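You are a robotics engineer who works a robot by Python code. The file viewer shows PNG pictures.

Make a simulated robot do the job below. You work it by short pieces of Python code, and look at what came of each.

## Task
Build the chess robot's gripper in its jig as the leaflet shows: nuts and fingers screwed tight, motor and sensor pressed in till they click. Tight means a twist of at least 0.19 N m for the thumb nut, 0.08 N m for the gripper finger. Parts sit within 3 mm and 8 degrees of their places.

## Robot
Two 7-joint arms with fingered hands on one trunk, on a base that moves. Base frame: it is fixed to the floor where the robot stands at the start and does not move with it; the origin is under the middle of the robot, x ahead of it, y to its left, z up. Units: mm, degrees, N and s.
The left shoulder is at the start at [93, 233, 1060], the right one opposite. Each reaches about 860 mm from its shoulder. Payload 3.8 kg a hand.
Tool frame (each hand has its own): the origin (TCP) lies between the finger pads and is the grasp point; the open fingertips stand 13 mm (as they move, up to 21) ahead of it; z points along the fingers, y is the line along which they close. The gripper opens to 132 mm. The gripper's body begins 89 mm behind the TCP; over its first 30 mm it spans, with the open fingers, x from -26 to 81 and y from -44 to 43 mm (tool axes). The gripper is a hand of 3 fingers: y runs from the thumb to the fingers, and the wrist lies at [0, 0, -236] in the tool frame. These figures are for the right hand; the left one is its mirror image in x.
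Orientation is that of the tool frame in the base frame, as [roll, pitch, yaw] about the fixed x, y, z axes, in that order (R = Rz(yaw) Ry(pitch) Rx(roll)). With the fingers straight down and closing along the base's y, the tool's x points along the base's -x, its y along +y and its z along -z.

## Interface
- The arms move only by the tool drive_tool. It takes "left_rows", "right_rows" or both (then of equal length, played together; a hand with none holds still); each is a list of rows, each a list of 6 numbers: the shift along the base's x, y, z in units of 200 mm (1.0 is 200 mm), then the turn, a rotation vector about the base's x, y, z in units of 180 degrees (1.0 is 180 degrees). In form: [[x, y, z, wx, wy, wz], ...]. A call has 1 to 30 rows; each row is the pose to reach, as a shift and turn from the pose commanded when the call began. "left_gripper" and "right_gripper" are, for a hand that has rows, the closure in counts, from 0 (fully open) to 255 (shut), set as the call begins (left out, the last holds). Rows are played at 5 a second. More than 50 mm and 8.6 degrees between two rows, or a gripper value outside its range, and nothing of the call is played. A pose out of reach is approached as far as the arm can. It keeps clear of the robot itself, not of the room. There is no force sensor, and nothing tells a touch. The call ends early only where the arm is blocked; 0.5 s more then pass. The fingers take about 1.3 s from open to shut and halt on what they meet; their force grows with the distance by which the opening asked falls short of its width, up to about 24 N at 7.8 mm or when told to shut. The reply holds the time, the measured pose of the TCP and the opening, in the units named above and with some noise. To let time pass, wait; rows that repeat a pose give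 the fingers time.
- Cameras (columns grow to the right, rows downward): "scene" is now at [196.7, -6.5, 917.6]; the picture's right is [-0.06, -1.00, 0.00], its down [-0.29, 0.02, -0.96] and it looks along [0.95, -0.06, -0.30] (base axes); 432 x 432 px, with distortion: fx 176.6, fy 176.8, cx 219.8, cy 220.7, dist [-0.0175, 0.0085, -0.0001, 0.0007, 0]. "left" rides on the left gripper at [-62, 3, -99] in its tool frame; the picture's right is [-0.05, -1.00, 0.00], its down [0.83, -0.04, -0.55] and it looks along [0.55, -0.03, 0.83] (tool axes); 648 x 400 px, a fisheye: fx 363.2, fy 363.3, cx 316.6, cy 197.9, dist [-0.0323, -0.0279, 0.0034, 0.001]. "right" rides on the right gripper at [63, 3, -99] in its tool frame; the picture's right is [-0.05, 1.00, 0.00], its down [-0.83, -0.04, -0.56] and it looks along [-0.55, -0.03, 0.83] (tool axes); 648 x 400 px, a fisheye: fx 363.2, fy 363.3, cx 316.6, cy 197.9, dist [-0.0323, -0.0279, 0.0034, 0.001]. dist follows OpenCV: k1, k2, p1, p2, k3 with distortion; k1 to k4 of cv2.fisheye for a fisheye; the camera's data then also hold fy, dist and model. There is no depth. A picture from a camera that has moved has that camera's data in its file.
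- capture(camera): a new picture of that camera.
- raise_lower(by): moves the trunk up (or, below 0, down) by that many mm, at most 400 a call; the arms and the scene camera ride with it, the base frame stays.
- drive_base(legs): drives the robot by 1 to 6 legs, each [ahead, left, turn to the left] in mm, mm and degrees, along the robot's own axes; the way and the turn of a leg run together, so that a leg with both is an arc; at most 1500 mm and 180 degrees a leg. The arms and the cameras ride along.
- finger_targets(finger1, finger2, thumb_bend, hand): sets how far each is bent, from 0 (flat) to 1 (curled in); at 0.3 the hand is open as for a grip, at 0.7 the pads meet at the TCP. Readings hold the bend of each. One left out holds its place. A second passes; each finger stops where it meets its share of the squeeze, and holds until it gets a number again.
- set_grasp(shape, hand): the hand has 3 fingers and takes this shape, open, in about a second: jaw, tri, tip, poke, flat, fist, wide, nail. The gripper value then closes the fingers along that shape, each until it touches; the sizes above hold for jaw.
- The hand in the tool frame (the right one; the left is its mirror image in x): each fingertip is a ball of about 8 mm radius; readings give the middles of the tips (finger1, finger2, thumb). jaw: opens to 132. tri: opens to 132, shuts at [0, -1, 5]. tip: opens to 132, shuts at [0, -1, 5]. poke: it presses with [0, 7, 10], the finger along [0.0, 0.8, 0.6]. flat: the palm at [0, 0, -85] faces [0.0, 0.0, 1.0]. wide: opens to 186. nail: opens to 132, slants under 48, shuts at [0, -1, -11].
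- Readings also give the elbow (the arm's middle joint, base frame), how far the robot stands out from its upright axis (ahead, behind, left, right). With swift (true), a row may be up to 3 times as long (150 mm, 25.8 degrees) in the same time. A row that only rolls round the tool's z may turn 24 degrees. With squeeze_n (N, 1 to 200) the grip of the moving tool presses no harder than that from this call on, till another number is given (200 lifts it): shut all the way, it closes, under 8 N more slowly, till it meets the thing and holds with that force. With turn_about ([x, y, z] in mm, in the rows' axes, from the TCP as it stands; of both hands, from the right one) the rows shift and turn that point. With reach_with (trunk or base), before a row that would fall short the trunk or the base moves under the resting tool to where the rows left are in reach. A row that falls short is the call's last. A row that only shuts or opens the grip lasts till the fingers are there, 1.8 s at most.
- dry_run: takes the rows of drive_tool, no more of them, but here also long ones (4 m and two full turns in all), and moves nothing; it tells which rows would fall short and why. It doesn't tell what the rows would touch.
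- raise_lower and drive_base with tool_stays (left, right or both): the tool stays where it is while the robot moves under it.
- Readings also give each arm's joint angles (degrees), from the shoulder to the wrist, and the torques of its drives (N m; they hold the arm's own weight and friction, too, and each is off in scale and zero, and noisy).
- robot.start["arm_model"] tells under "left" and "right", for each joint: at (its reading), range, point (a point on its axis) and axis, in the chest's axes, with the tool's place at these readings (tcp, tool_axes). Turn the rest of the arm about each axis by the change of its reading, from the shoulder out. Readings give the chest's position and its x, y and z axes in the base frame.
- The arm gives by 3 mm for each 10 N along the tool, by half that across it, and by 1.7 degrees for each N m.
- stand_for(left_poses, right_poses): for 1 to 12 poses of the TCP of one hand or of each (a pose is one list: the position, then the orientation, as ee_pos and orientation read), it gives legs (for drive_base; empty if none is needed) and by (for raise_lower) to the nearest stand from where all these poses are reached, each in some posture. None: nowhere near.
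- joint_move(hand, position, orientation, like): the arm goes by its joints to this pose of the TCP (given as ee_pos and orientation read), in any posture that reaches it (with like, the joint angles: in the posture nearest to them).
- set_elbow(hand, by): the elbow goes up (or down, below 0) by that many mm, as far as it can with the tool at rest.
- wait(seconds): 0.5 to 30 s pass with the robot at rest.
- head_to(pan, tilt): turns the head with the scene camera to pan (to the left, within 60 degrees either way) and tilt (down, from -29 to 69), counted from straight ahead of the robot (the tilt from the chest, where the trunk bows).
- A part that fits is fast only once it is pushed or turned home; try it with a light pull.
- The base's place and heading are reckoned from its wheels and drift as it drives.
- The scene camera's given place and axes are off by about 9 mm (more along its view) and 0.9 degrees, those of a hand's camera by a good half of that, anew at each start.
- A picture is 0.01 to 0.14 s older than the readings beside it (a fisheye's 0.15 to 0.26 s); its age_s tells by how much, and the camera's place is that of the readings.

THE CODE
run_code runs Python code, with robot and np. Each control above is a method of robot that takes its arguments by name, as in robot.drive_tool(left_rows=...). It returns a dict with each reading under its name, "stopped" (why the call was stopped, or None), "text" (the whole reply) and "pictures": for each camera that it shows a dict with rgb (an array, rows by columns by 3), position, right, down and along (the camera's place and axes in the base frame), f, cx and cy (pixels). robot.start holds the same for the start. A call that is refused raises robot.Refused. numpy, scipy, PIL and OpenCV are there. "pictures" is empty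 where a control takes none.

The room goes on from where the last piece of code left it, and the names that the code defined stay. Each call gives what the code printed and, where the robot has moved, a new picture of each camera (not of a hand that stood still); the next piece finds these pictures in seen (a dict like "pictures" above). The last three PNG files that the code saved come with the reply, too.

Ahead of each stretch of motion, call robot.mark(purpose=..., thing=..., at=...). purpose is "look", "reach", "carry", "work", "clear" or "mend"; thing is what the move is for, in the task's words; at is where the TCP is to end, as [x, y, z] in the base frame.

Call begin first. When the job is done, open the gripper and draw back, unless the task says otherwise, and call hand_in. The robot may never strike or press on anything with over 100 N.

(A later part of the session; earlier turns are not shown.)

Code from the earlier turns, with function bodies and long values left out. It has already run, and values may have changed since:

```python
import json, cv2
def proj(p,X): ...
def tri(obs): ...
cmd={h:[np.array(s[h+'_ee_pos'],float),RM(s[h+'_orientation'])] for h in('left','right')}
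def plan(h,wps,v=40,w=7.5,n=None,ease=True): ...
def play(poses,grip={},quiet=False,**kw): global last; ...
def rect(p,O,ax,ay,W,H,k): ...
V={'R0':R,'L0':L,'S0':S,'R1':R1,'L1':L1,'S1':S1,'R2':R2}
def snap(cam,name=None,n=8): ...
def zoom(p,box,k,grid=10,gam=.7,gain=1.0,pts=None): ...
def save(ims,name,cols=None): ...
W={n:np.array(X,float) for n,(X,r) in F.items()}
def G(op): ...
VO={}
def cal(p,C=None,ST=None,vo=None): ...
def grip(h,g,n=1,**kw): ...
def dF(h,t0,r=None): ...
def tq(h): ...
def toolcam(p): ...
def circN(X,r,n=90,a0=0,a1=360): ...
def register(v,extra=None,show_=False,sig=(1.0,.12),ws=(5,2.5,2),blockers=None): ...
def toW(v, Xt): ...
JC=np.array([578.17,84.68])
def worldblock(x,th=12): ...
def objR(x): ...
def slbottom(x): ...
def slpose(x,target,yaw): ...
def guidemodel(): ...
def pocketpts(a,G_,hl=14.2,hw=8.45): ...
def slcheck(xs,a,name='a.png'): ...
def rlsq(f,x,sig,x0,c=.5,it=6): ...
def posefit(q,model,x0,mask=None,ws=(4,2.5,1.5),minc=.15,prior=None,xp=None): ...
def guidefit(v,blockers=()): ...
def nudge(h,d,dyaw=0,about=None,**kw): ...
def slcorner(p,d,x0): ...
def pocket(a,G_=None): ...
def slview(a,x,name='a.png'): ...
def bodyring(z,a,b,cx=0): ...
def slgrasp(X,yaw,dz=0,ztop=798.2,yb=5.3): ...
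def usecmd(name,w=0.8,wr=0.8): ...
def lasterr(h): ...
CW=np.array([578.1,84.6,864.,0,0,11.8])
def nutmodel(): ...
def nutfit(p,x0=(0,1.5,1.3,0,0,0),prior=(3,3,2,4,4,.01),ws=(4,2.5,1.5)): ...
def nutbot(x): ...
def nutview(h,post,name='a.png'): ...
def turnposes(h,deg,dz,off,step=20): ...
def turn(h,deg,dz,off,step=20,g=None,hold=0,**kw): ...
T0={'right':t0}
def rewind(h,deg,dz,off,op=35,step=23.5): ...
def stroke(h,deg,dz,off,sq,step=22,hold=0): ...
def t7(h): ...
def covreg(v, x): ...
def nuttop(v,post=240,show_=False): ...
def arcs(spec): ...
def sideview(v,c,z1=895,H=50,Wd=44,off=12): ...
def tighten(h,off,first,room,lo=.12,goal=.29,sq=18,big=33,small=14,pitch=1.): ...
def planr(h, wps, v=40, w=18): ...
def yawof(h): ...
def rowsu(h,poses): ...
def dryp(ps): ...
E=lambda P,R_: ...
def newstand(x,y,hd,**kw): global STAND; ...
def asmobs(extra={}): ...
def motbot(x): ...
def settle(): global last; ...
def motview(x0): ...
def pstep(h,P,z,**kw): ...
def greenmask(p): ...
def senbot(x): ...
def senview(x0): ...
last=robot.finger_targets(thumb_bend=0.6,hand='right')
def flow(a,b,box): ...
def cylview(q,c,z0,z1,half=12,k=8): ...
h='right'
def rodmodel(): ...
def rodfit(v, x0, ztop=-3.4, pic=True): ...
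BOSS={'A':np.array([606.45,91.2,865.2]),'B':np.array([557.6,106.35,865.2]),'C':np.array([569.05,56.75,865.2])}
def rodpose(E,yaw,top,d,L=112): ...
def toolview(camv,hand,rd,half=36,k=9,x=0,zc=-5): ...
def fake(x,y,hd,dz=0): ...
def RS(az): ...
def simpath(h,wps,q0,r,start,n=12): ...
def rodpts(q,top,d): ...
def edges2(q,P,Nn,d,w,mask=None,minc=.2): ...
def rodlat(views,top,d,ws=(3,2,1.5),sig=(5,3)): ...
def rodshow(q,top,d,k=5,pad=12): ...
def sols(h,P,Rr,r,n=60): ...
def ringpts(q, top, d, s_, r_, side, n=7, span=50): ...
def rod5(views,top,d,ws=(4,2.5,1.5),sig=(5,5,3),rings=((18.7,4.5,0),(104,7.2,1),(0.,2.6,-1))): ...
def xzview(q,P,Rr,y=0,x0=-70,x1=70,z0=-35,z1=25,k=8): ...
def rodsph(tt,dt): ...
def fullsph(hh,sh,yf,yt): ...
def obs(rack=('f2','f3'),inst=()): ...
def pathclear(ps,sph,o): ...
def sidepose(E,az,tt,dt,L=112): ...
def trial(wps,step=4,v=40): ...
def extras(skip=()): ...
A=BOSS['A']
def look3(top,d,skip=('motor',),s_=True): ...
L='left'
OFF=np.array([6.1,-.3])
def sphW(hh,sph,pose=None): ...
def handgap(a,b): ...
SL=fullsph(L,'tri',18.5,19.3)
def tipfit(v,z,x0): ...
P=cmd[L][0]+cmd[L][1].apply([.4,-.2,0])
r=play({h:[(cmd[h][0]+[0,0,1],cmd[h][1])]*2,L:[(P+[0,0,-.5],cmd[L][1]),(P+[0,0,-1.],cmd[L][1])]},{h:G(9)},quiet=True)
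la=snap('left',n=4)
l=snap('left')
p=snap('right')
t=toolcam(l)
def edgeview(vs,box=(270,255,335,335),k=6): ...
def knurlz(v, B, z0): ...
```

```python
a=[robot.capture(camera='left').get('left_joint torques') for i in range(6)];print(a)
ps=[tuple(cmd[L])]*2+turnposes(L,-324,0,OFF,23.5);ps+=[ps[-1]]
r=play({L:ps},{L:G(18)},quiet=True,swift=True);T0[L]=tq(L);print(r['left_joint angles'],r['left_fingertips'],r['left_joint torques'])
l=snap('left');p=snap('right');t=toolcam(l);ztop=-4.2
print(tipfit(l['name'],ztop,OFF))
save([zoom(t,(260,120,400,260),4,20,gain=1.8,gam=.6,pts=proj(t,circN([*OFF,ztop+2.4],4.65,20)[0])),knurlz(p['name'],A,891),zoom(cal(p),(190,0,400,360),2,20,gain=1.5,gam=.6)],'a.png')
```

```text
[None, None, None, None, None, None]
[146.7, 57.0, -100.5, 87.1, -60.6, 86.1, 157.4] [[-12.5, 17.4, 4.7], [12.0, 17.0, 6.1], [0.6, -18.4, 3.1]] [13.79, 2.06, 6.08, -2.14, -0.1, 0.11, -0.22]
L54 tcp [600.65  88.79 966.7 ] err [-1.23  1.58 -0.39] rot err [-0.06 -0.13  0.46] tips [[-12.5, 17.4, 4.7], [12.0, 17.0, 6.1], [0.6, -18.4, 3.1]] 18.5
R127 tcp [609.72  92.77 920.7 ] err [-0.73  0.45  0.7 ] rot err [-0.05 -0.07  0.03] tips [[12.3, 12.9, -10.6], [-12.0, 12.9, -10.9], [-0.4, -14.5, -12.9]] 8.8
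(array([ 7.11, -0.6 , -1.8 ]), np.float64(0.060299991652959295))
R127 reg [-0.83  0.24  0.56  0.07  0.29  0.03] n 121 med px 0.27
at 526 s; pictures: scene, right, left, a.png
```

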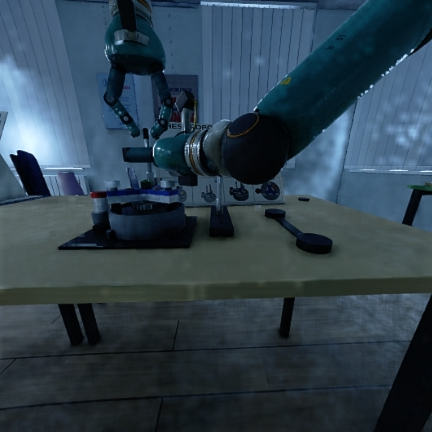

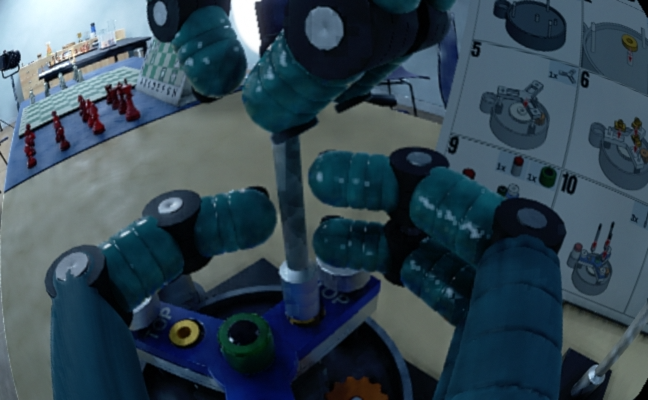

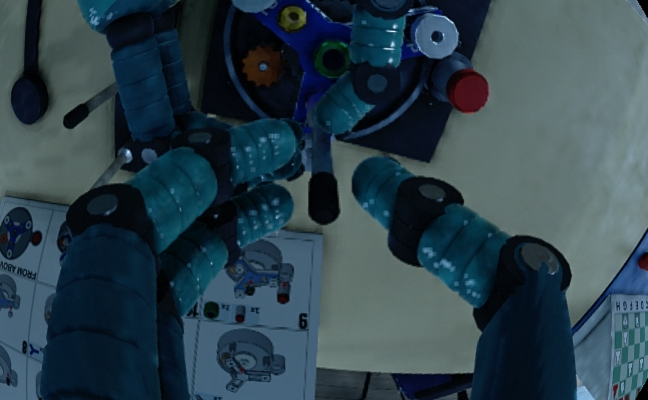

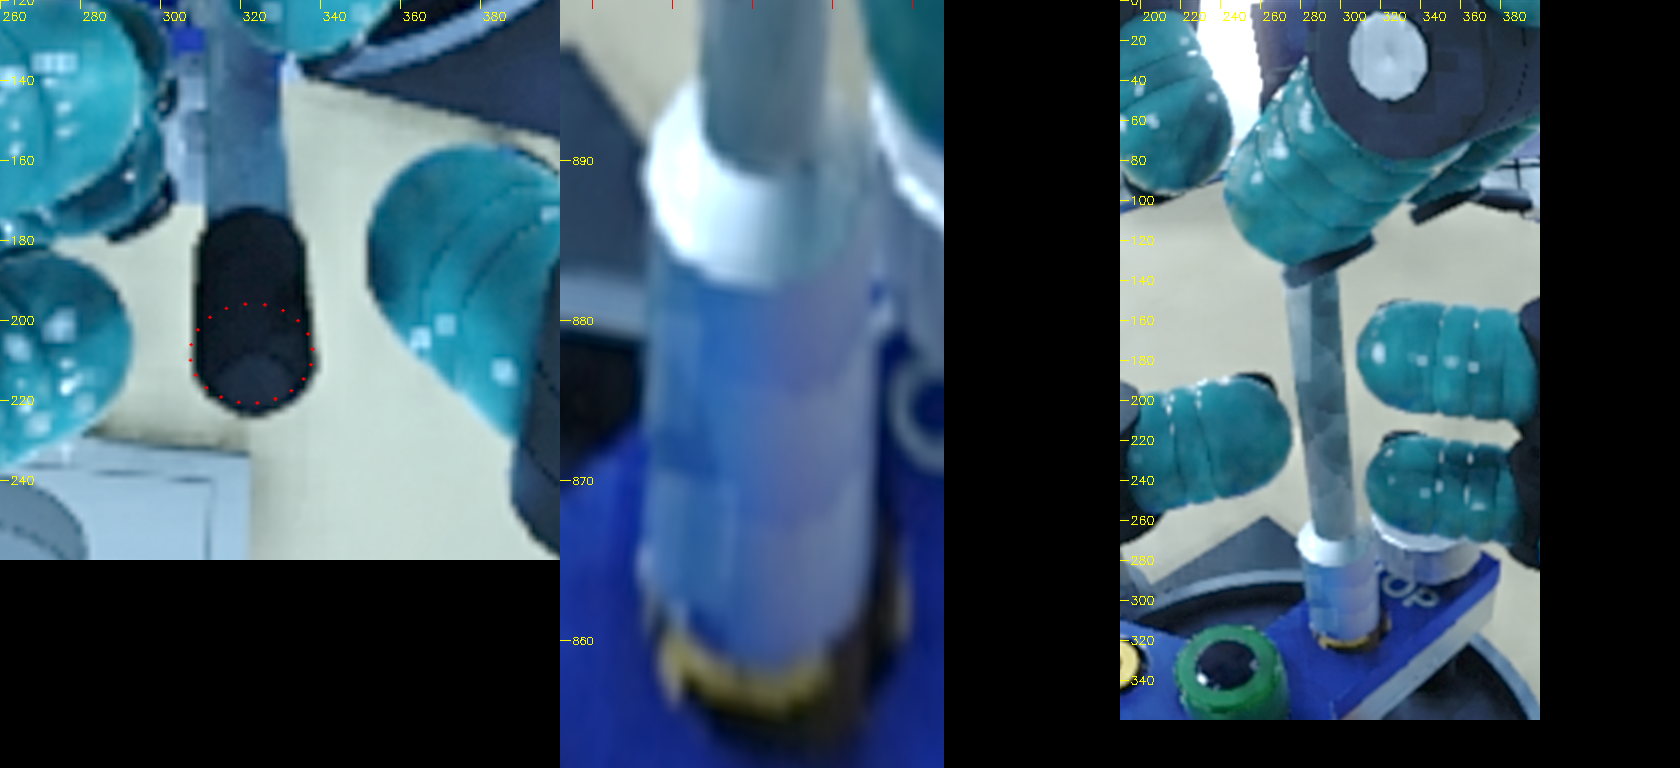

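```python
qs=cal(V['S58']);q=cal(V['R116']);q1=cal(V['R111']);q7=cal(V['R117'])
print('near disc',tri([(q,566,155),(qs,314.5,235.5),(q1,512,119)]));print('far disc',tri([(q,586,3),(qs,274.5,210.3)]))
VO['S63']=VO['S60'].copy();register('S63',sig=(3,.1),ws=(3,2,1.5));qs=cal(V['S63'])
P,Rr=cmd[h];P=P+[0,0,1]
im=rect(qs,P+Rr.apply([110,0,20]),Rr.apply([0,0,-1.]),Rr.apply([-1.,0,0]),300,190,5);im=np.ascontiguousarray((255*np.clip(1.8*im/255.,0,1)**.6).astype(np.uint8))
for x in range(-70,111,10): cv2.line(im,(0,(110-x)*5),(1500 if x%50==0 else 12,(110-x)*5),(255,255,0),1);cv2.putText(im,str(x),(14,(110-x)*5+4),0,.4,(255,255,0),1)
for z in range(0,281,20): cv2.putText(im,str(-z),((20+z)*5,12),0,.4,(255,255,0),1)
save([im],'a.png');save([zoom(cal(V['S58']),(200,170,350,270),8,10,gain=1.8,gam=.6)],'b.png')
```

```text
near disc (array([ 555.96, -213.28,  793.1 ]), [1.3, 5.5, 4.2])
far disc (array([ 734.94, -176.03,  790.71]), [2.7, 2.7])
S63 reg [-3.18 -1.44  0.71 -0.   -0.03 -0.  ] n 126 med px 0.24
at 526 s; pictures: a.png, b.png
```

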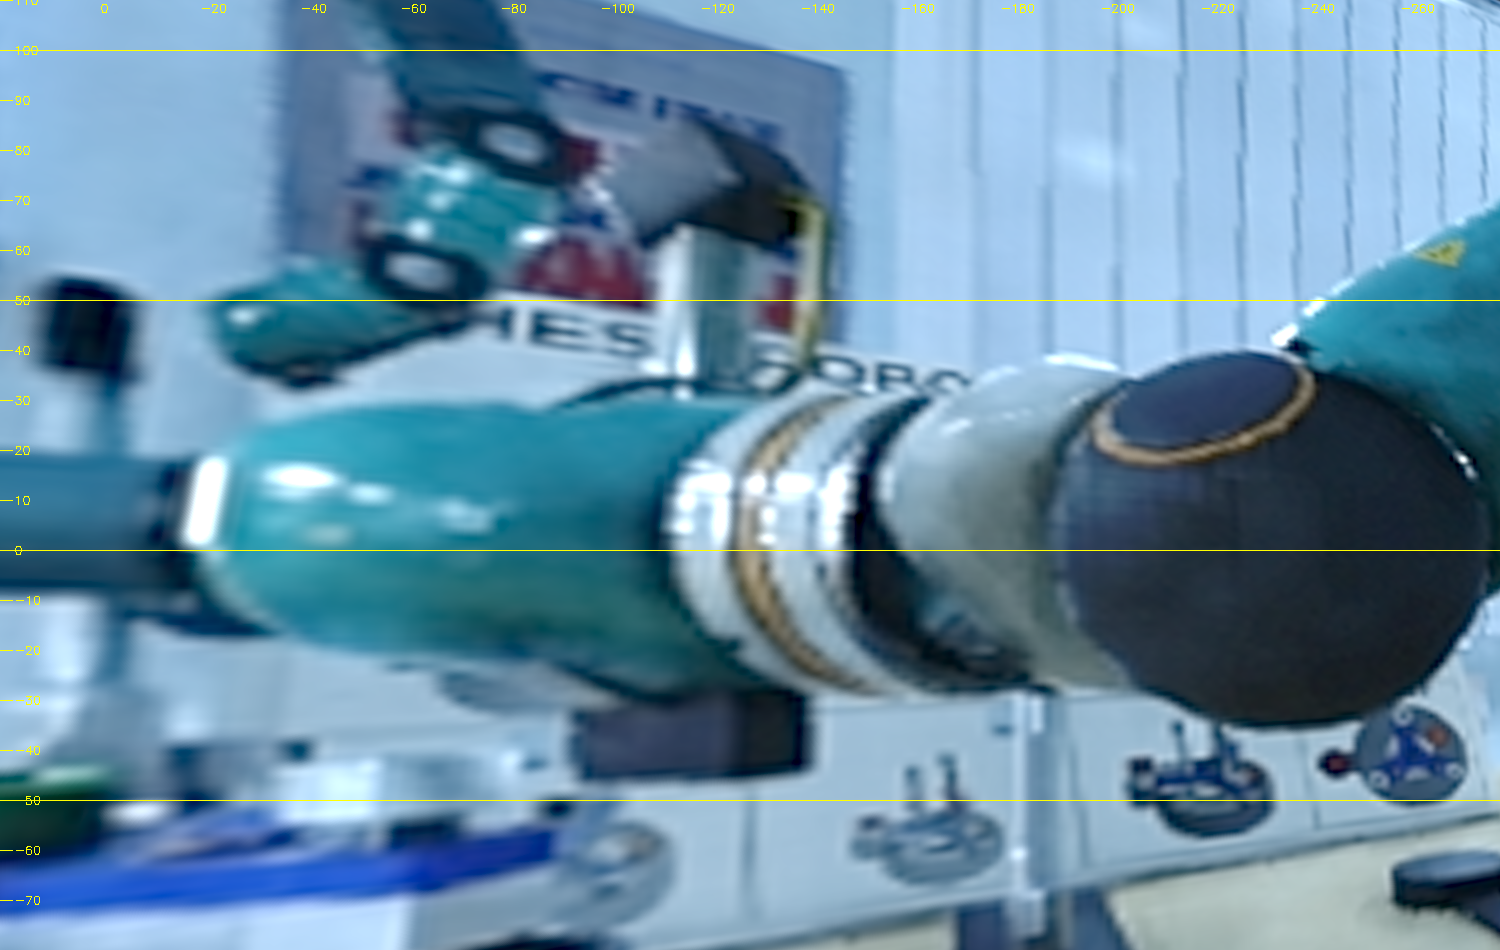

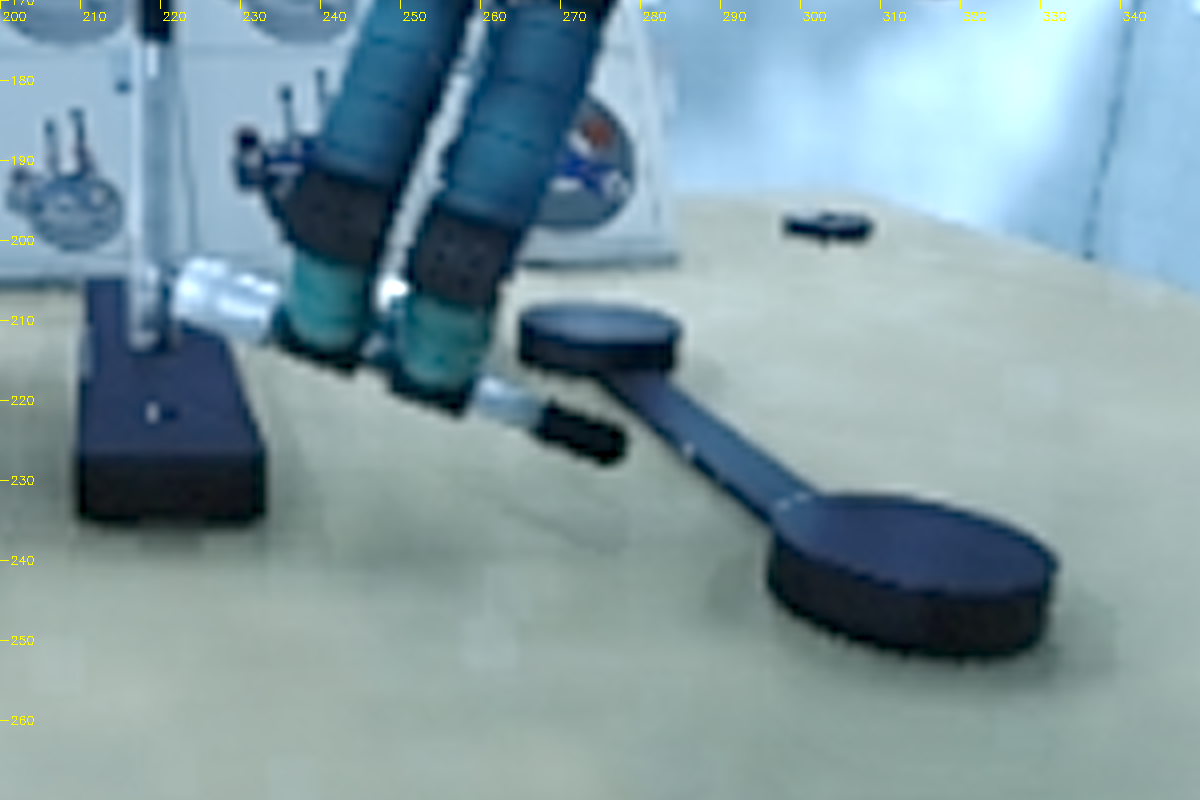

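```python
TT=np.array([52.,-.5,-5.3]);AZ=66
def rackpose(n,az,back=0,dxy=(0,0)):
    Rr=RS(az);return np.array([W[n][0]+dxy[0],W[n][1]+dxy[1],901.])-Rr.apply(TT+[0,0,back])+[.5,-2.7,1.],Rr
P0,R0=cmd[h];pre=rackpose('f2',AZ,32)
wps=[(P0+R0.apply([2,0,-30]),R0),([590,-10,928],RS(62)),([622,-72,905],RS(AZ)),pre]
psR=plan(h,wps,n=16);psL=turnposes(L,322,.9,OFF,22);psL+=[psL[-1]]*(18-len(psL));psR+=[psR[-1]]*2
SRo=fullsph(h,'nail',20,20);SRo=np.vstack([SRo,[[-34,0,-128,14]]])
print(pre[0],pathclear(psR,SRo,obs(inst='A')));print([handgap(sphW(L,SL,a),sphW(h,SRo,b)) for a,b in zip(psL,psR)])
if dryp({h:psR,L:psL}):
    robot.mark(purpose='work',thing='gripper finger',at=cmd[L][0].tolist())
    r=grip(L,255,1,squeeze_n=7,quiet=True)
    r=play({h:psR,L:psL},{h:G(22)},swift=True);print(r['left_fingertips'],t7(L),dF(L,T0[L]),r['right_elbow'])
    p=snap('right');l=snap('left');s=snap('scene');t=toolcam(p)
    save([zoom(t,(0,0,648,400),2,0,gain=1.4,pts=proj(t,rodpts(t,TT+[0,0,32],np.array([-1.,0,0]))[0]))],'a.png')
```

```text
[649.28 -67.99 850.  ] [(9.0, 'FA'), (22.1, 'FA'), (33.6, 'FA'), (32.0, 'f2'), (30.1, 'f2'), (29.9, 'f2'), (29.7, 'f2'), (30.5, 'f2'), (34.5, 'f2'), (40.2, 'f2'), (42.6, 'f2'), (40.6, 'f2'), (38.1, 'f2'), (35.8, 'f2'), (33.1, 'f2'), (30.7, 'f2'), (30.7, 'f2'), (30.7, 'f2')]
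[14.2, 16.4, 26.2, 38.3, 53.0, 73.3, 95.1, 101.4, 108.6, 117.9, 130.3, 139.5, 148.6, 149.9, 152.4, 155.3, 155.3, 155.3]
every row is in reach
t 531.6 stopped None
  right [647.1, -68.5, 850.4] [-53.2, -89.7, -61.1] open 20.7 q [114.3, 68.6, -122.0, 115.8, -75.4, -49.2, -111.0] err [-2.18 -0.51  0.4 ]
  left [603.8, 86.3, 966.3] [179.8, 0.0, 61.4] open 1.3 q [126.3, 54.7, -68.5, 86.4, -77.6, 103.0, -158.2] err [-0.89  1.92  0.11]
[[-11.2, 5.1, 4.4], [12.2, 9.3, 6.1], [-1.3, -11.3, 3.7]] -0.012999999999999984 -1.6397878160473196 [521.8, -488.4, 1064.8]
R128 tcp [648.07 -67.62 850.9 ] err [-1.21  0.37  0.9 ] rot err [ 0.26  0.18 -0.12] tips [[12.9, 18.7, -10.1], [-12.0, 18.7, -11.9], [0.0, -20.3, -12.2]] 20.7
L55 tcp [603.72  85.15 966.54] err [-0.97  0.77  0.35] rot err [-0.02 -0.33  0.28] tips [[-11.2, 5.1, 4.4], [12.2, 9.3, 6.1], [-1.3, -11.3, 3.7]] 1.3
S64
at 532 s; pictures: scene, right, left, a.png
```

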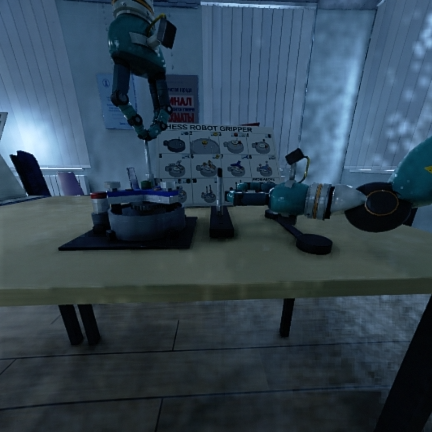

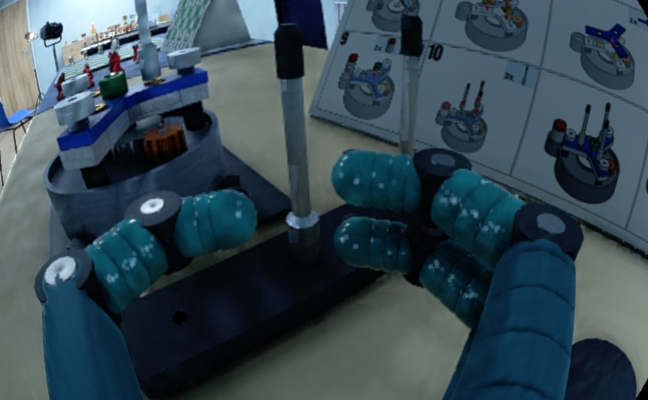

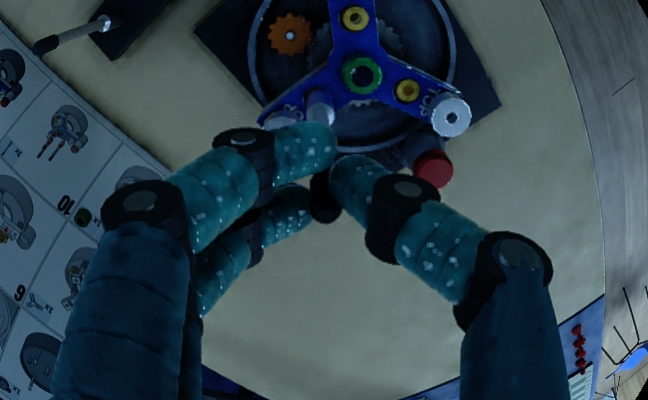

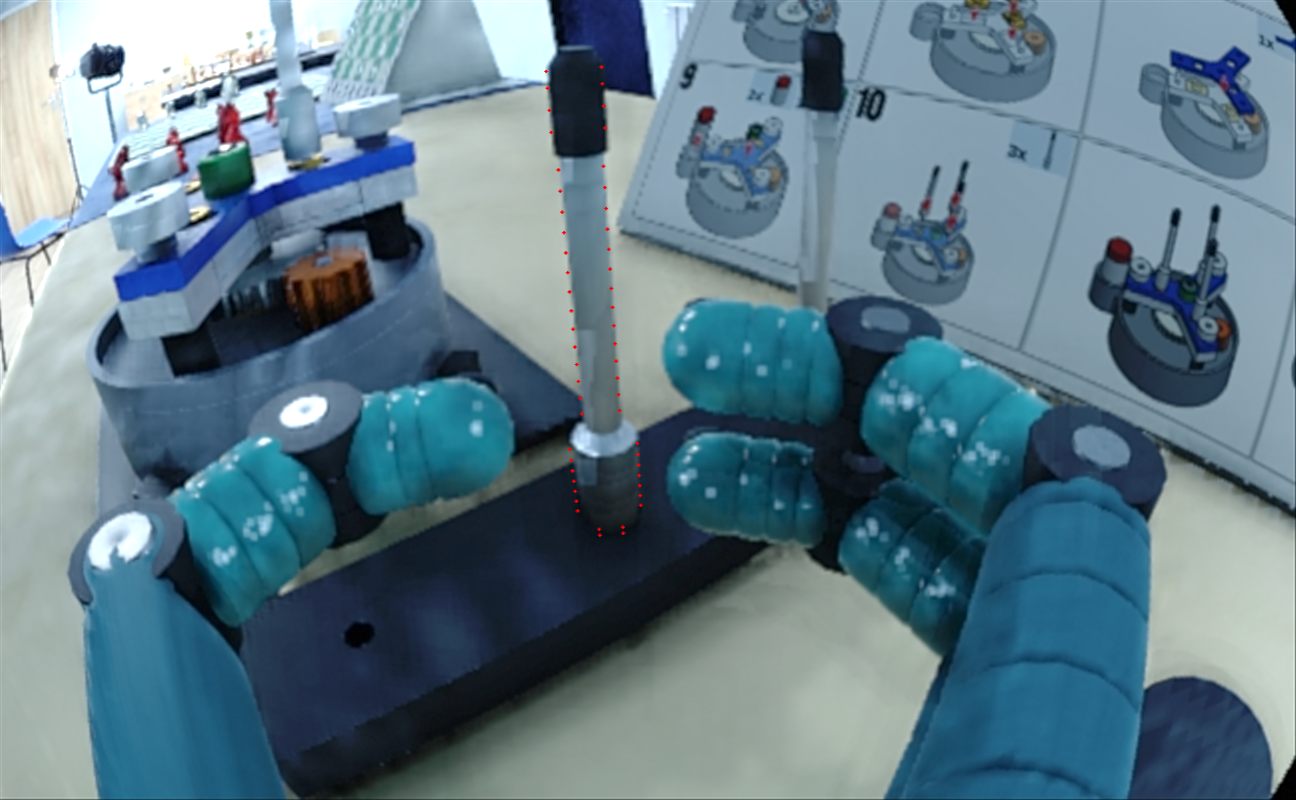

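```python
def rew(deg=324,op=18,dz=0):
    ps=[tuple(cmd[L])]*2+turnposes(L,-deg,dz,OFF,23.5)
    r=play({L:ps},{L:G(op)},quiet=True,swift=True);T0[L]=tq(L);print('rewound q7',r['left_joint angles'][6],'t7',round(t7(L),3),r['left_fingertips']);return r
def strk(deg,sq=7,close=True,hold=0):
    if close: grip(L,255,1,squeeze_n=sq,quiet=True)
    ps=turnposes(L,deg,deg/360,OFF,22);ps+=[ps[-1]]*hold
    r=play({L:ps},quiet=True,swift=True);print('t',r['time_s'],'q7',r['left_joint angles'][6],'t7',round(t7(L),3),'Fz %.1f'%dF(L,T0[L]),r['left_fingertips'],r['stopped']);return r
def gapview(v,B): 
    usecmd(v,w=.3,wr=.8);register(v,extra=extras(('motor','A','B','C')),sig=(2,.1),ws=(4,2.5,1.5));return cylview(cal(V[v]),B,855,900,half=14,k=14)
i0=gapview('R128',A)
rew(322);strk(322,hold=1)
p=snap('right');l=snap('left');t=toolcam(l)
save([i0,gapview(p['name'],A),zoom(t,(260,120,400,260),4,20,gain=1.8,gam=.6,pts=proj(t,circN([*OFF,-5+2.4],4.65,20)[0]))],'a.png')
```

```text
R128 reg [-0.23 -1.15 -0.13  0.15  0.09 -0.06] n 235 med px 0.24
rewound q7 157.3 t7 0.057 [[-12.9, 16.7, 4.7], [12.8, 17.5, 4.4], [0.3, -18.3, 4.0]]
t 540.8 q7 -158.5 t7 0.037 Fz -2.8 [[-11.9, 3.5, 3.0], [12.6, 12.0, 5.1], [0.0, -7.7, 4.3]] None
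R129 tcp [647.88 -67.55 850.97] err [-1.41  0.44  0.97] rot err [ 0.24  0.18 -0.13] tips [[12.9, 18.7, -10.1], [-12.0, 18.7, -11.9], [0.0, -20.3, -12.2]] 20.7
L56 tcp [603.36  86.49 965.11] err [-1.33  2.11 -0.18] rot err [-0.1  -0.44  0.03] tips [[-11.9, 3.5, 3.0], [12.6, 12.0, 5.1], [0.0, -7.7, 4.3]] 1.6
R129 reg [-0.76 -1.57 -0.45  0.16  0.14 -0.3 ] n 228 med px 0.23
at 541 s; pictures: scene, right, a.png
```

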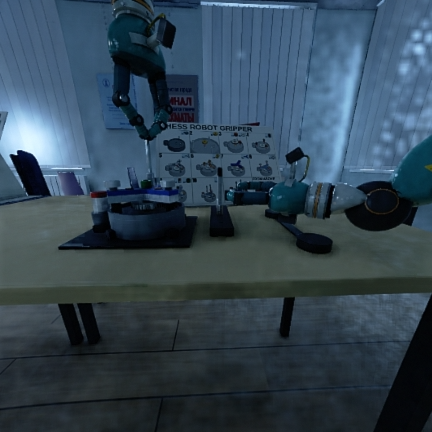

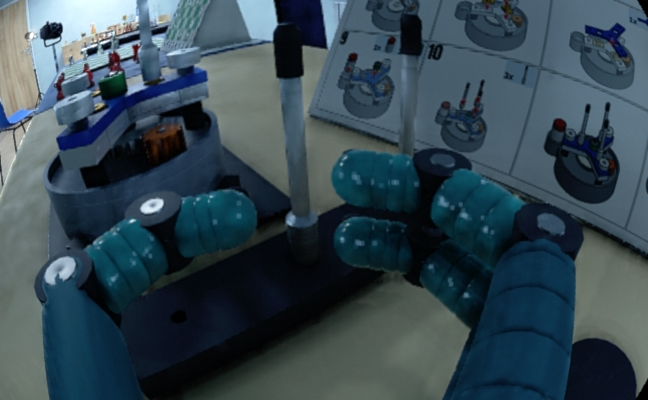

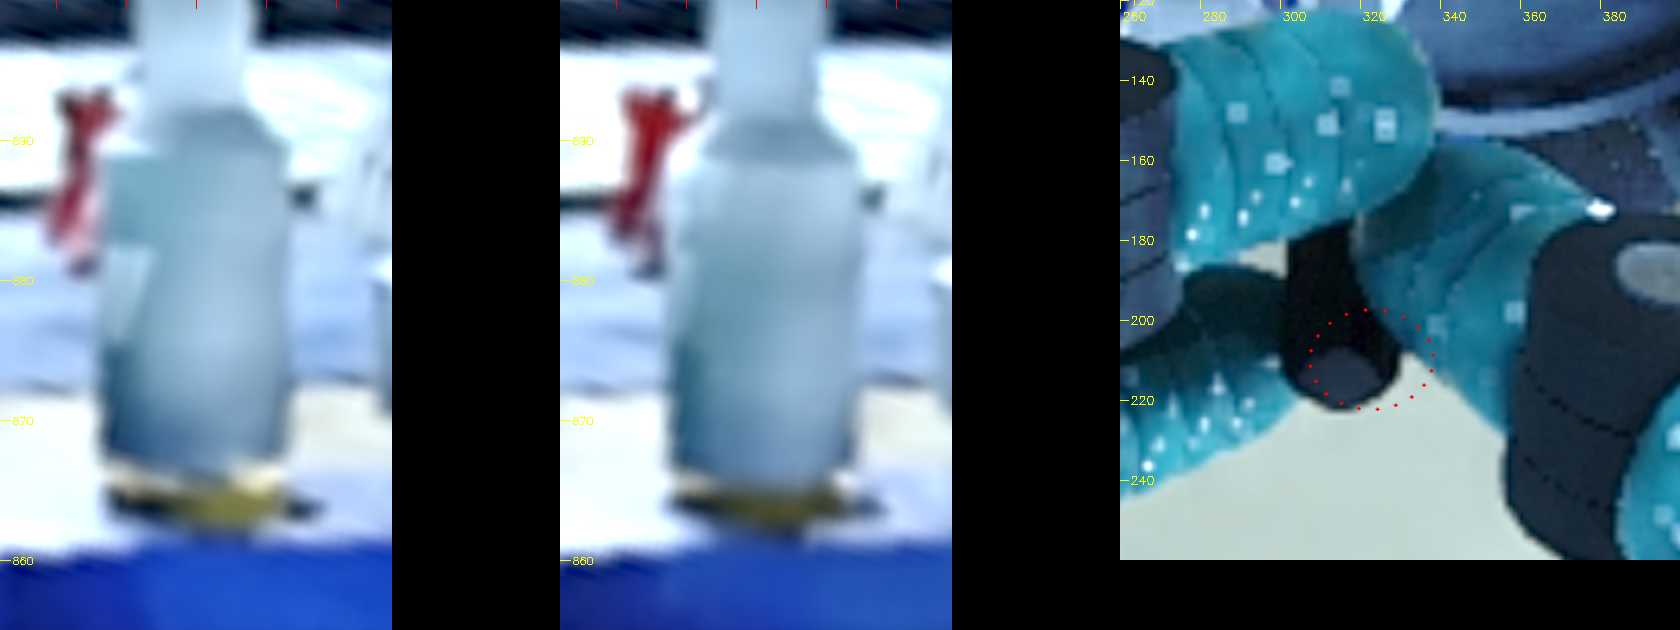

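```python
rew(322)
l0=snap('left',n=4)
r=grip(L,254,1,squeeze_n=7,quiet=True);print(r['left_fingertips'])
strk(322,close=False,hold=1)
p=snap('right');l=snap('left');t=toolcam(l)
save([gapview(p['name'],A)]+[zoom(toolcam(x_),(260,120,400,260),4,20,gain=1.8,gam=.6,pts=proj(t,circN([*OFF,-5+2.4],4.65,20)[0])) for x_ in(l0,l)],'a.png')
```

```text
rewound q7 157.1 t7 0.067 [[-11.8, 16.9, 4.7], [12.4, 17.5, 4.6], [0.8, -18.1, 4.6]]
L57 tcp [600.16  86.39 966.78] err [-1.73 -0.81  1.48] rot err [-0.15  0.05  0.22] tips [[-11.8, 16.9, 4.7], [12.4, 17.5, 4.6], [0.8, -18.1, 4.6]] 18.8
[[-12.3, 5.2, 4.2], [11.6, 12.1, 4.8], [0.4, -8.7, 3.6]]
t 550.2 q7 -158.8 t7 0.007 Fz -1.8 [[-12.3, 5.2, 4.2], [12.2, 7.5, 4.2], [-0.6, -2.5, 0.8]] None
R130 tcp [647.99 -68.09 851.05] err [-1.3  -0.1   1.05] rot err [ 0.29  0.18 -0.13] tips [[12.9, 18.7, -10.1], [-12.0, 18.7, -11.9], [0.0, -20.3, -12.2]] 20.7
L58 tcp [603.69  82.41 965.12] err [-0.99 -1.97  0.72] rot err [-0.15 -0.35 -0.36] tips [[-12.3, 5.2, 4.2], [12.2, 7.5, 4.2], [-0.6, -2.5, 0.8]] 0.0
R130 reg [ 0.31 -0.89 -0.29  0.16  0.12 -0.09] n 236 med px 0.23
at 550 s; pictures: scene, right, left, a.png
```

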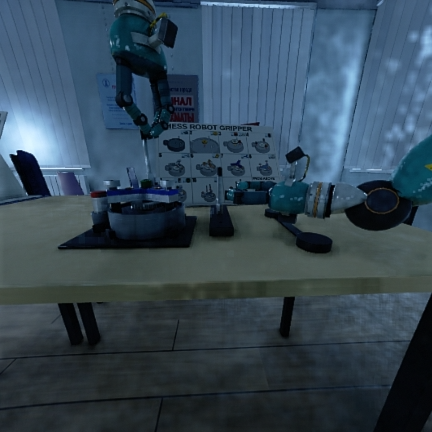

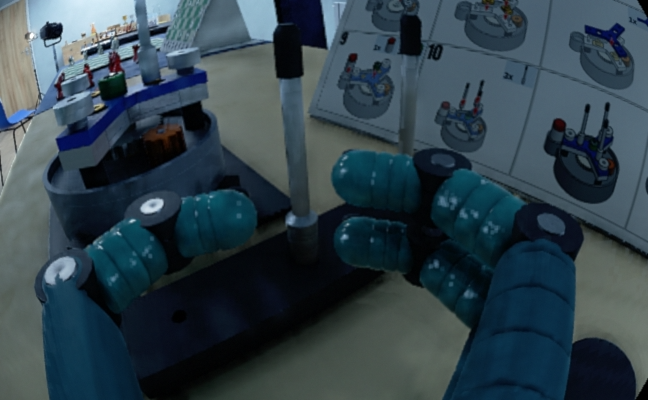

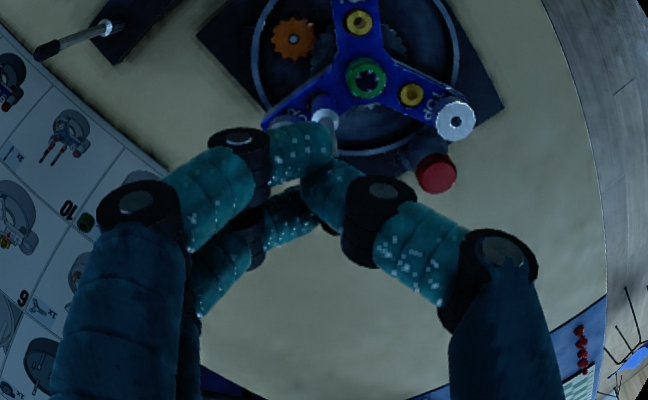

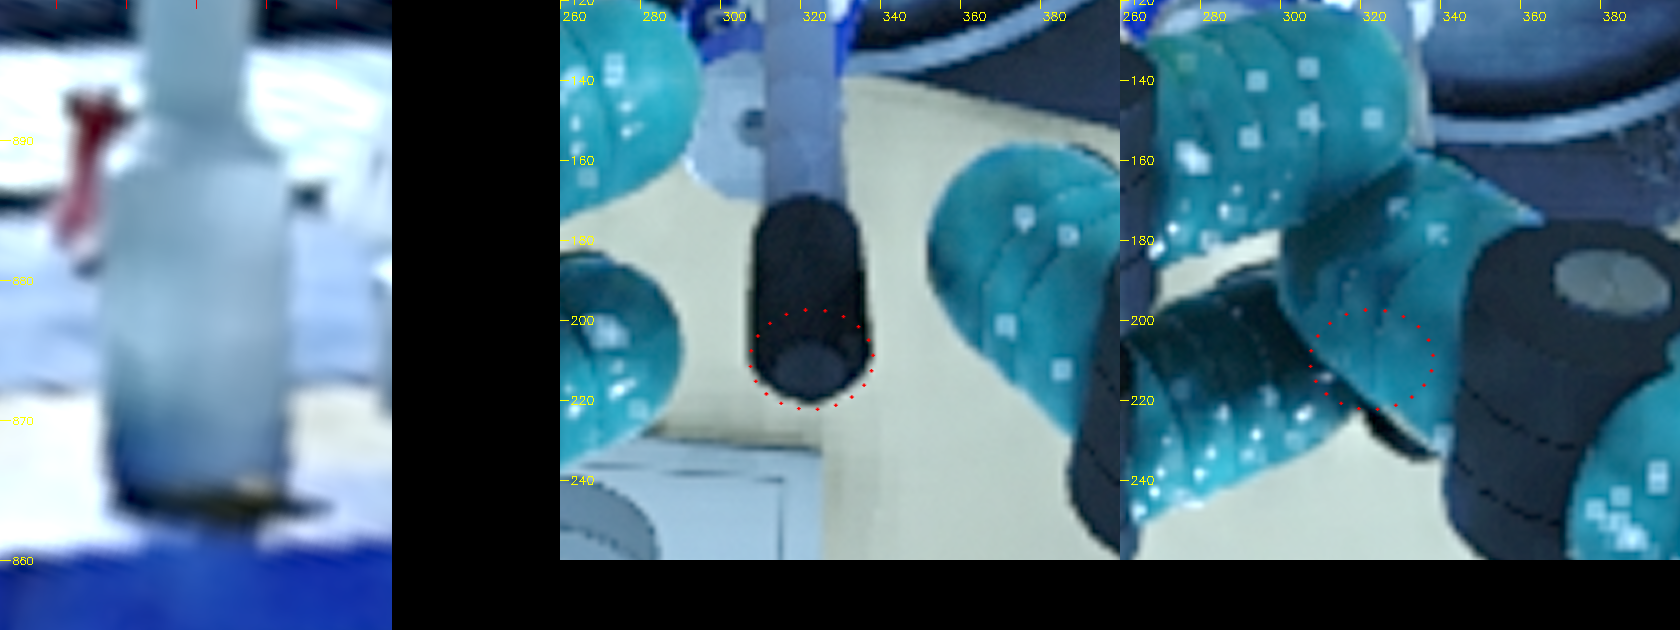

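```python
def truepose(v,skip=('motor','A')):
    p=V[v];usecmd(v,w=.8,wr=.5);VO.pop(v,None)
    register(v,extra=extras(skip)+[circN([*JC[:2],878.2],10.4,30)+(0,)],sig=(3,.1),ws=(5,3,2,1.5),blockers=worldblock(CW,19)[:0])
    hh=p['cam'];Pc,Rc_=p['cmd'][hh];X=toW(v,[0,0,0]);return X-Pc
for v in ['L50','L52','L53','L54','L55','L56','L57','L58']:
    e=truepose(v);q=cal(V[v]);print('   ',v,'true-cmd',e,'axis pt',toW(v,[*OFF,4.5]),'yaw',round(yawof(V[v]['cmd']['left'][1])), V[v]['rd']['left_joint torques'])
VO['S64']=VO['S63'].copy();s=snap('scene');VO[s['name']]=VO['S63'].copy();register(s['name'],sig=(3,.1),ws=(3,2,1.5));register('S64',sig=(3,.1),ws=(3,2,1.5))
save([cylview(cal(V[v]),A,860,985,half=16,k=7) for v in('S63','S64',s['name'],'R128','R129','R130')],'a.png')
```

```text
L50 reg [-0.93  0.75  1.04 -0.05  0.22 -0.07] n 248 med px 0.27
Traceback (most recent call last):
  File "code240", line 6, in <module>
    e=truepose(v);q=cal(V[v]);print('   ',v,'true-cmd',e,'axis pt',toW(v,[*OFF,4.5]),'yaw',round(yawof(V[v]['cmd']['left'][1])), V[v]['rd']['left_joint torques'])
                                                                                                 ~~~~~^^^^^^^^^^^^^^^^^^^^^^^^
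  File "code150", line 11, in yawof
    def yawof(h): return (cmd[h][1].as_euler('xyz',degrees=True)[2]+360)%360-180
                          ~~~^^^
KeyError: Rotation.from_matrix(array([[ 0.91,  0.42,  0.  ],
                            [ 0.42, -0.91, -0.  ],
                            [ 0.  ,  0.  , -1.  ]]))
at 550 s; pictures: none, as the robot has not moved
```

```python
for v in ['L50','L52','L53','L54','L55','L56','L57','L58']:
    e=truepose(v);q=cal(V[v]);print('   ',v,'true-cmd',e,'axis pt',toW(v,[*OFF,4.5]),V[v]['rd']['left_joint angles'],V[v]['rd']['left_joint torques'])
VO['S64']=VO['S63'].copy();s=snap('scene');VO[s['name']]=VO['S63'].copy();register(s['name'],sig=(3,.1),ws=(3,2,1.5));register('S64',sig=(3,.1),ws=(3,2,1.5))
save([cylview(cal(V[v]),A,860,985,half=16,k=7) for v in('S63','S64',s['name'],'R128','R129','R130')],'a.png')
```

```text
L50 reg [-0.93  0.75  1.04 -0.05  0.22 -0.07] n 248 med px 0.27
    L50 true-cmd [-1.48  0.34  0.92] axis pt [605.61  89.84 965.4 ] [137.3, 57.4, -85.4, 86.9, -68.3, 94.1, 162.6] [14.83, 2.69, 6.3, -1.64, 0.03, 0.17, -0.15]
L52 reg [-1.74  1.32  2.46 -0.03  0.04 -0.09] n 183 med px 0.26
    L52 true-cmd [-2.15  1.15  2.56] axis pt [605.22  91.   965.82] [131.8, 57.3, -76.9, 86.0, -72.6, 99.0, 74.8] [13.42, 2.76, 5.78, -1.03, 0.04, 0.09, -0.2]
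L53 reg [-0.13  1.51  3.11 -0.31  0.43  0.01] n 178 med px 0.28
    L53 true-cmd [-1.15  0.87  2.62] axis pt [606.2   90.71 965.16] [127.8, 55.1, -69.5, 86.3, -76.6, 102.7, -160.5] [13.94, 2.4, 5.76, -1.08, 0.02, 0.14, -0.16]
L54 reg [-1.22 -0.36  1.5   0.04  0.47 -0.31] n 250 med px 0.25
    L54 true-cmd [-1.97 -0.5   1.03] axis pt [605.38  89.36 963.58] [146.7, 57.0, -100.5, 87.1, -60.6, 86.1, 157.4] [13.79, 2.06, 6.08, -2.14, -0.1, 0.11, -0.22]
L55 reg [-1.65  1.87  1.68 -0.35 -0.15  0.48] n 238 med px 0.27
    L55 true-cmd [-1.96  1.42  1.49] axis pt [605.39  91.28 963.16] [126.3, 54.7, -68.5, 86.4, -77.6, 103.0, -158.2] [14.97, 2.65, 6.03, -1.04, 0.06, 0.22, -0.17]
L56 reg [ 0.74  1.65  1.51 -0.54 -0.12  2.65] n 244 med px 0.27
    L56 true-cmd [-1.7   2.01  1.02] axis pt [605.45  91.95 961.77] [126.7, 54.9, -69.0, 86.5, -77.3, 102.6, -158.5] [15.28, 3.34, 6.88, -1.29, -0.2, 0.13, -0.22]
L57 reg [-1.44  2.65  1.88 -0.11  0.25 -1.18] n 264 med px 0.25
    L57 true-cmd [-1.54  1.02  1.91] axis pt [605.87  90.76 962.67] [146.7, 57.1, -100.4, 87.0, -60.6, 86.4, 157.1] [13.76, 2.12, 6.05, -2.27, 0.03, 0.11, -0.25]
L58 reg [-1.36 -0.24  2.   -0.4  -0.23  0.12] n 246 med px 0.26
    L58 true-cmd [-1.22 -1.46  1.88] axis pt [606.2   88.36 961.75] [126.5, 54.5, -68.3, 86.2, -77.5, 102.9, -158.8] [14.27, 5.79, 5.98, -1.27, -0.82, 0.85, -0.19]
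S65
S65 reg [-2.06  0.08  0.41 -0.01 -0.02  0.01] n 136 med px 0.25
S64 reg [-3.63 -1.68  0.74  0.03  0.03 -0.  ] n 148 med px 0.25
at 550 s; pictures: a.png
```

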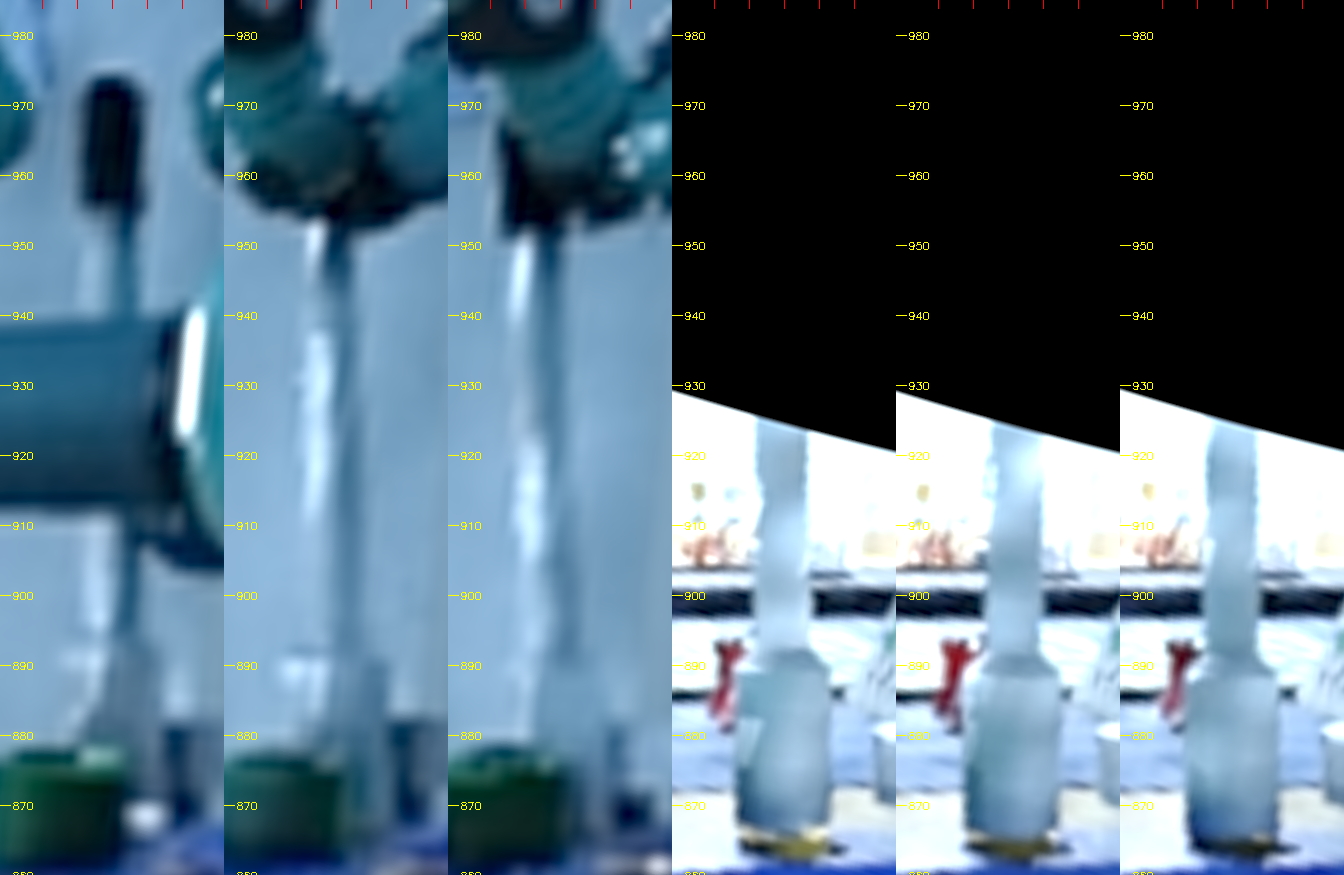

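```python
for v in('R129','R130'):
    print(v,'nutC',flow(V['R128'],V[v],(50,85,105,165)),'nutA',flow(V['R128'],V[v],(165,42,212,100)),'wall',flow(V['R128'],V[v],(44,140,130,235)),'leaflet',flow(V['R128'],V[v],(430,20,600,130)))
save([zoom(cal(V[v]),(200,0,520,210),2,0,gain=1.6,pts=proj(cal(V[v]),np.vstack([e[0] for e in extras(('motor','A'))]))) for v in('L55','L56','L57','L58')],'a.png',2)
```

```text
R129 nutC (array([-0.42, -0.3 ], dtype=float32), 0.957) nutA (array([-0.49, -0.37], dtype=float32), 0.952) wall (array([-0.22, -0.22], dtype=float32), 0.974) leaflet (array([-0.26, -0.38], dtype=float32), 0.941)
R130 nutC (array([-0.76,  0.23], dtype=float32), 0.949) nutA (array([-0.53, -0.05], dtype=float32), 0.971) wall (array([-0.26, -0.02], dtype=float32), 0.945) leaflet (array([-0.56, -0.31], dtype=float32), 0.981)
at 550 s; pictures: a.png
```

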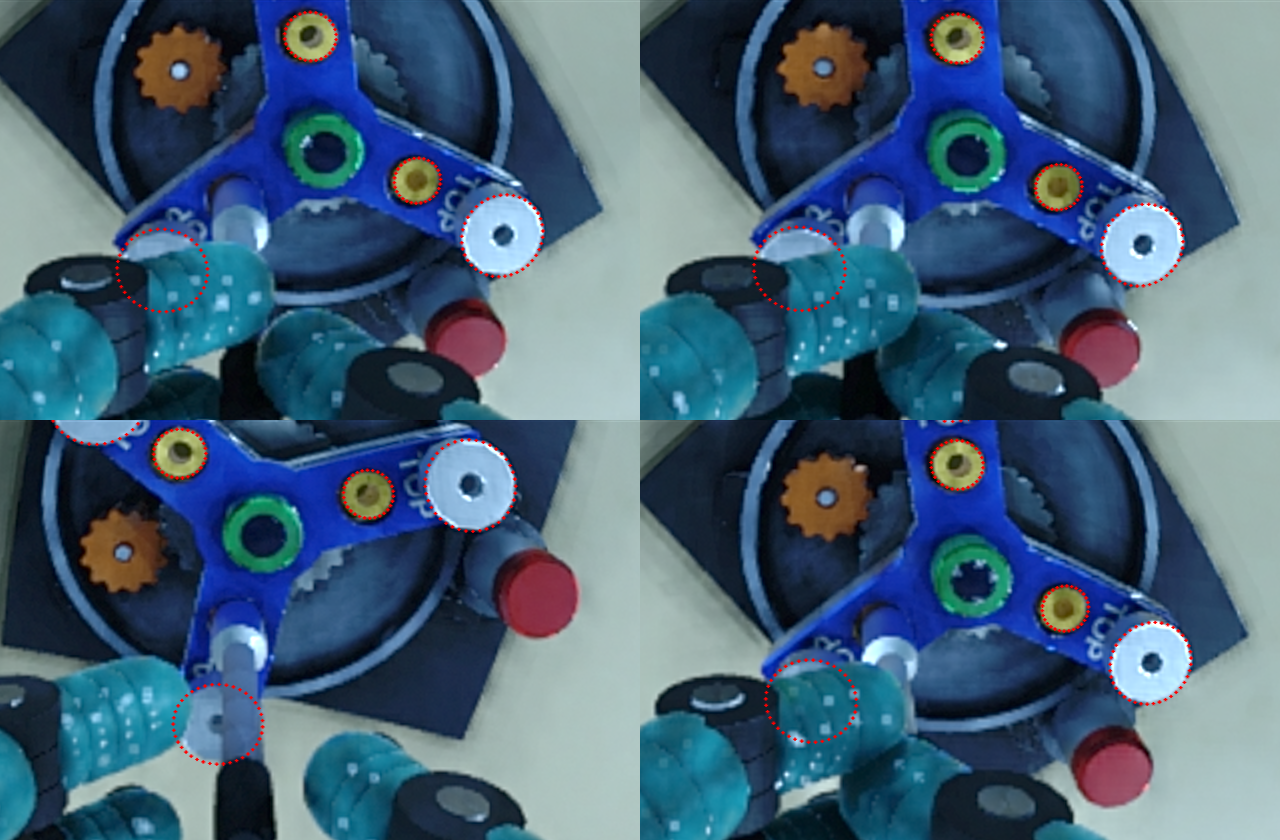

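```python
robot.mark(purpose='work',thing='gripper finger',at=cmd[L][0].tolist())
ps=[tuple(cmd[L])]*3+turnposes(L,-322,0,OFF,23.5);ps+=[ps[-1]]
r=play({L:ps},{L:G(18)},quiet=True,swift=True);T0[L]=tq(L);print(r['left_joint angles'],r['left_joint torques'],r['left_fingertips'])
l0=snap('left',n=4);ZT=971.4-(cmd[L][0][2]+1.7);print(ZT,tipfit(l0['name'],-ZT,OFF))
p=snap('right');t=toolcam(l0)
save([gapview(p['name'],A),zoom(t,(260,120,400,260),4,20,gain=1.8,gam=.6,pts=proj(t,circN([*OFF,-ZT+2.4],4.65,20)[0]))],'a.png')
```

```text
[145.9, 57.0, -99.6, 87.2, -61.3, 86.6, 157.6] [13.87, 1.75, 6.15, -2.58, -0.11, 0.14, -0.23] [[-12.2, 18.0, 4.8], [11.9, 16.6, 4.9], [0.0, -18.7, 4.1]]
L59 tcp [600.    88.08 963.77] err [-1.88  0.88 -0.63] rot err [ 0.04 -0.05  0.27] tips [[-12.2, 18.0, 4.8], [11.9, 16.6, 4.9], [0.0, -18.7, 4.1]] 19.8
5.298888888888655 (array([ 5.1 ,  0.63, -2.9 ]), np.float64(0.043210867664321556))
R131 tcp [648.09 -67.65 850.67] err [-1.19  0.34  0.67] rot err [ 0.24  0.19 -0.14] tips [[12.9, 18.7, -10.1], [-12.0, 18.7, -11.9], [0.0, -20.3, -12.2]] 20.7
R131 reg [ 0.53 -0.84  0.56  0.19  0.05 -0.04] n 241 med px 0.21
at 555 s; pictures: scene, right, left, a.png
```

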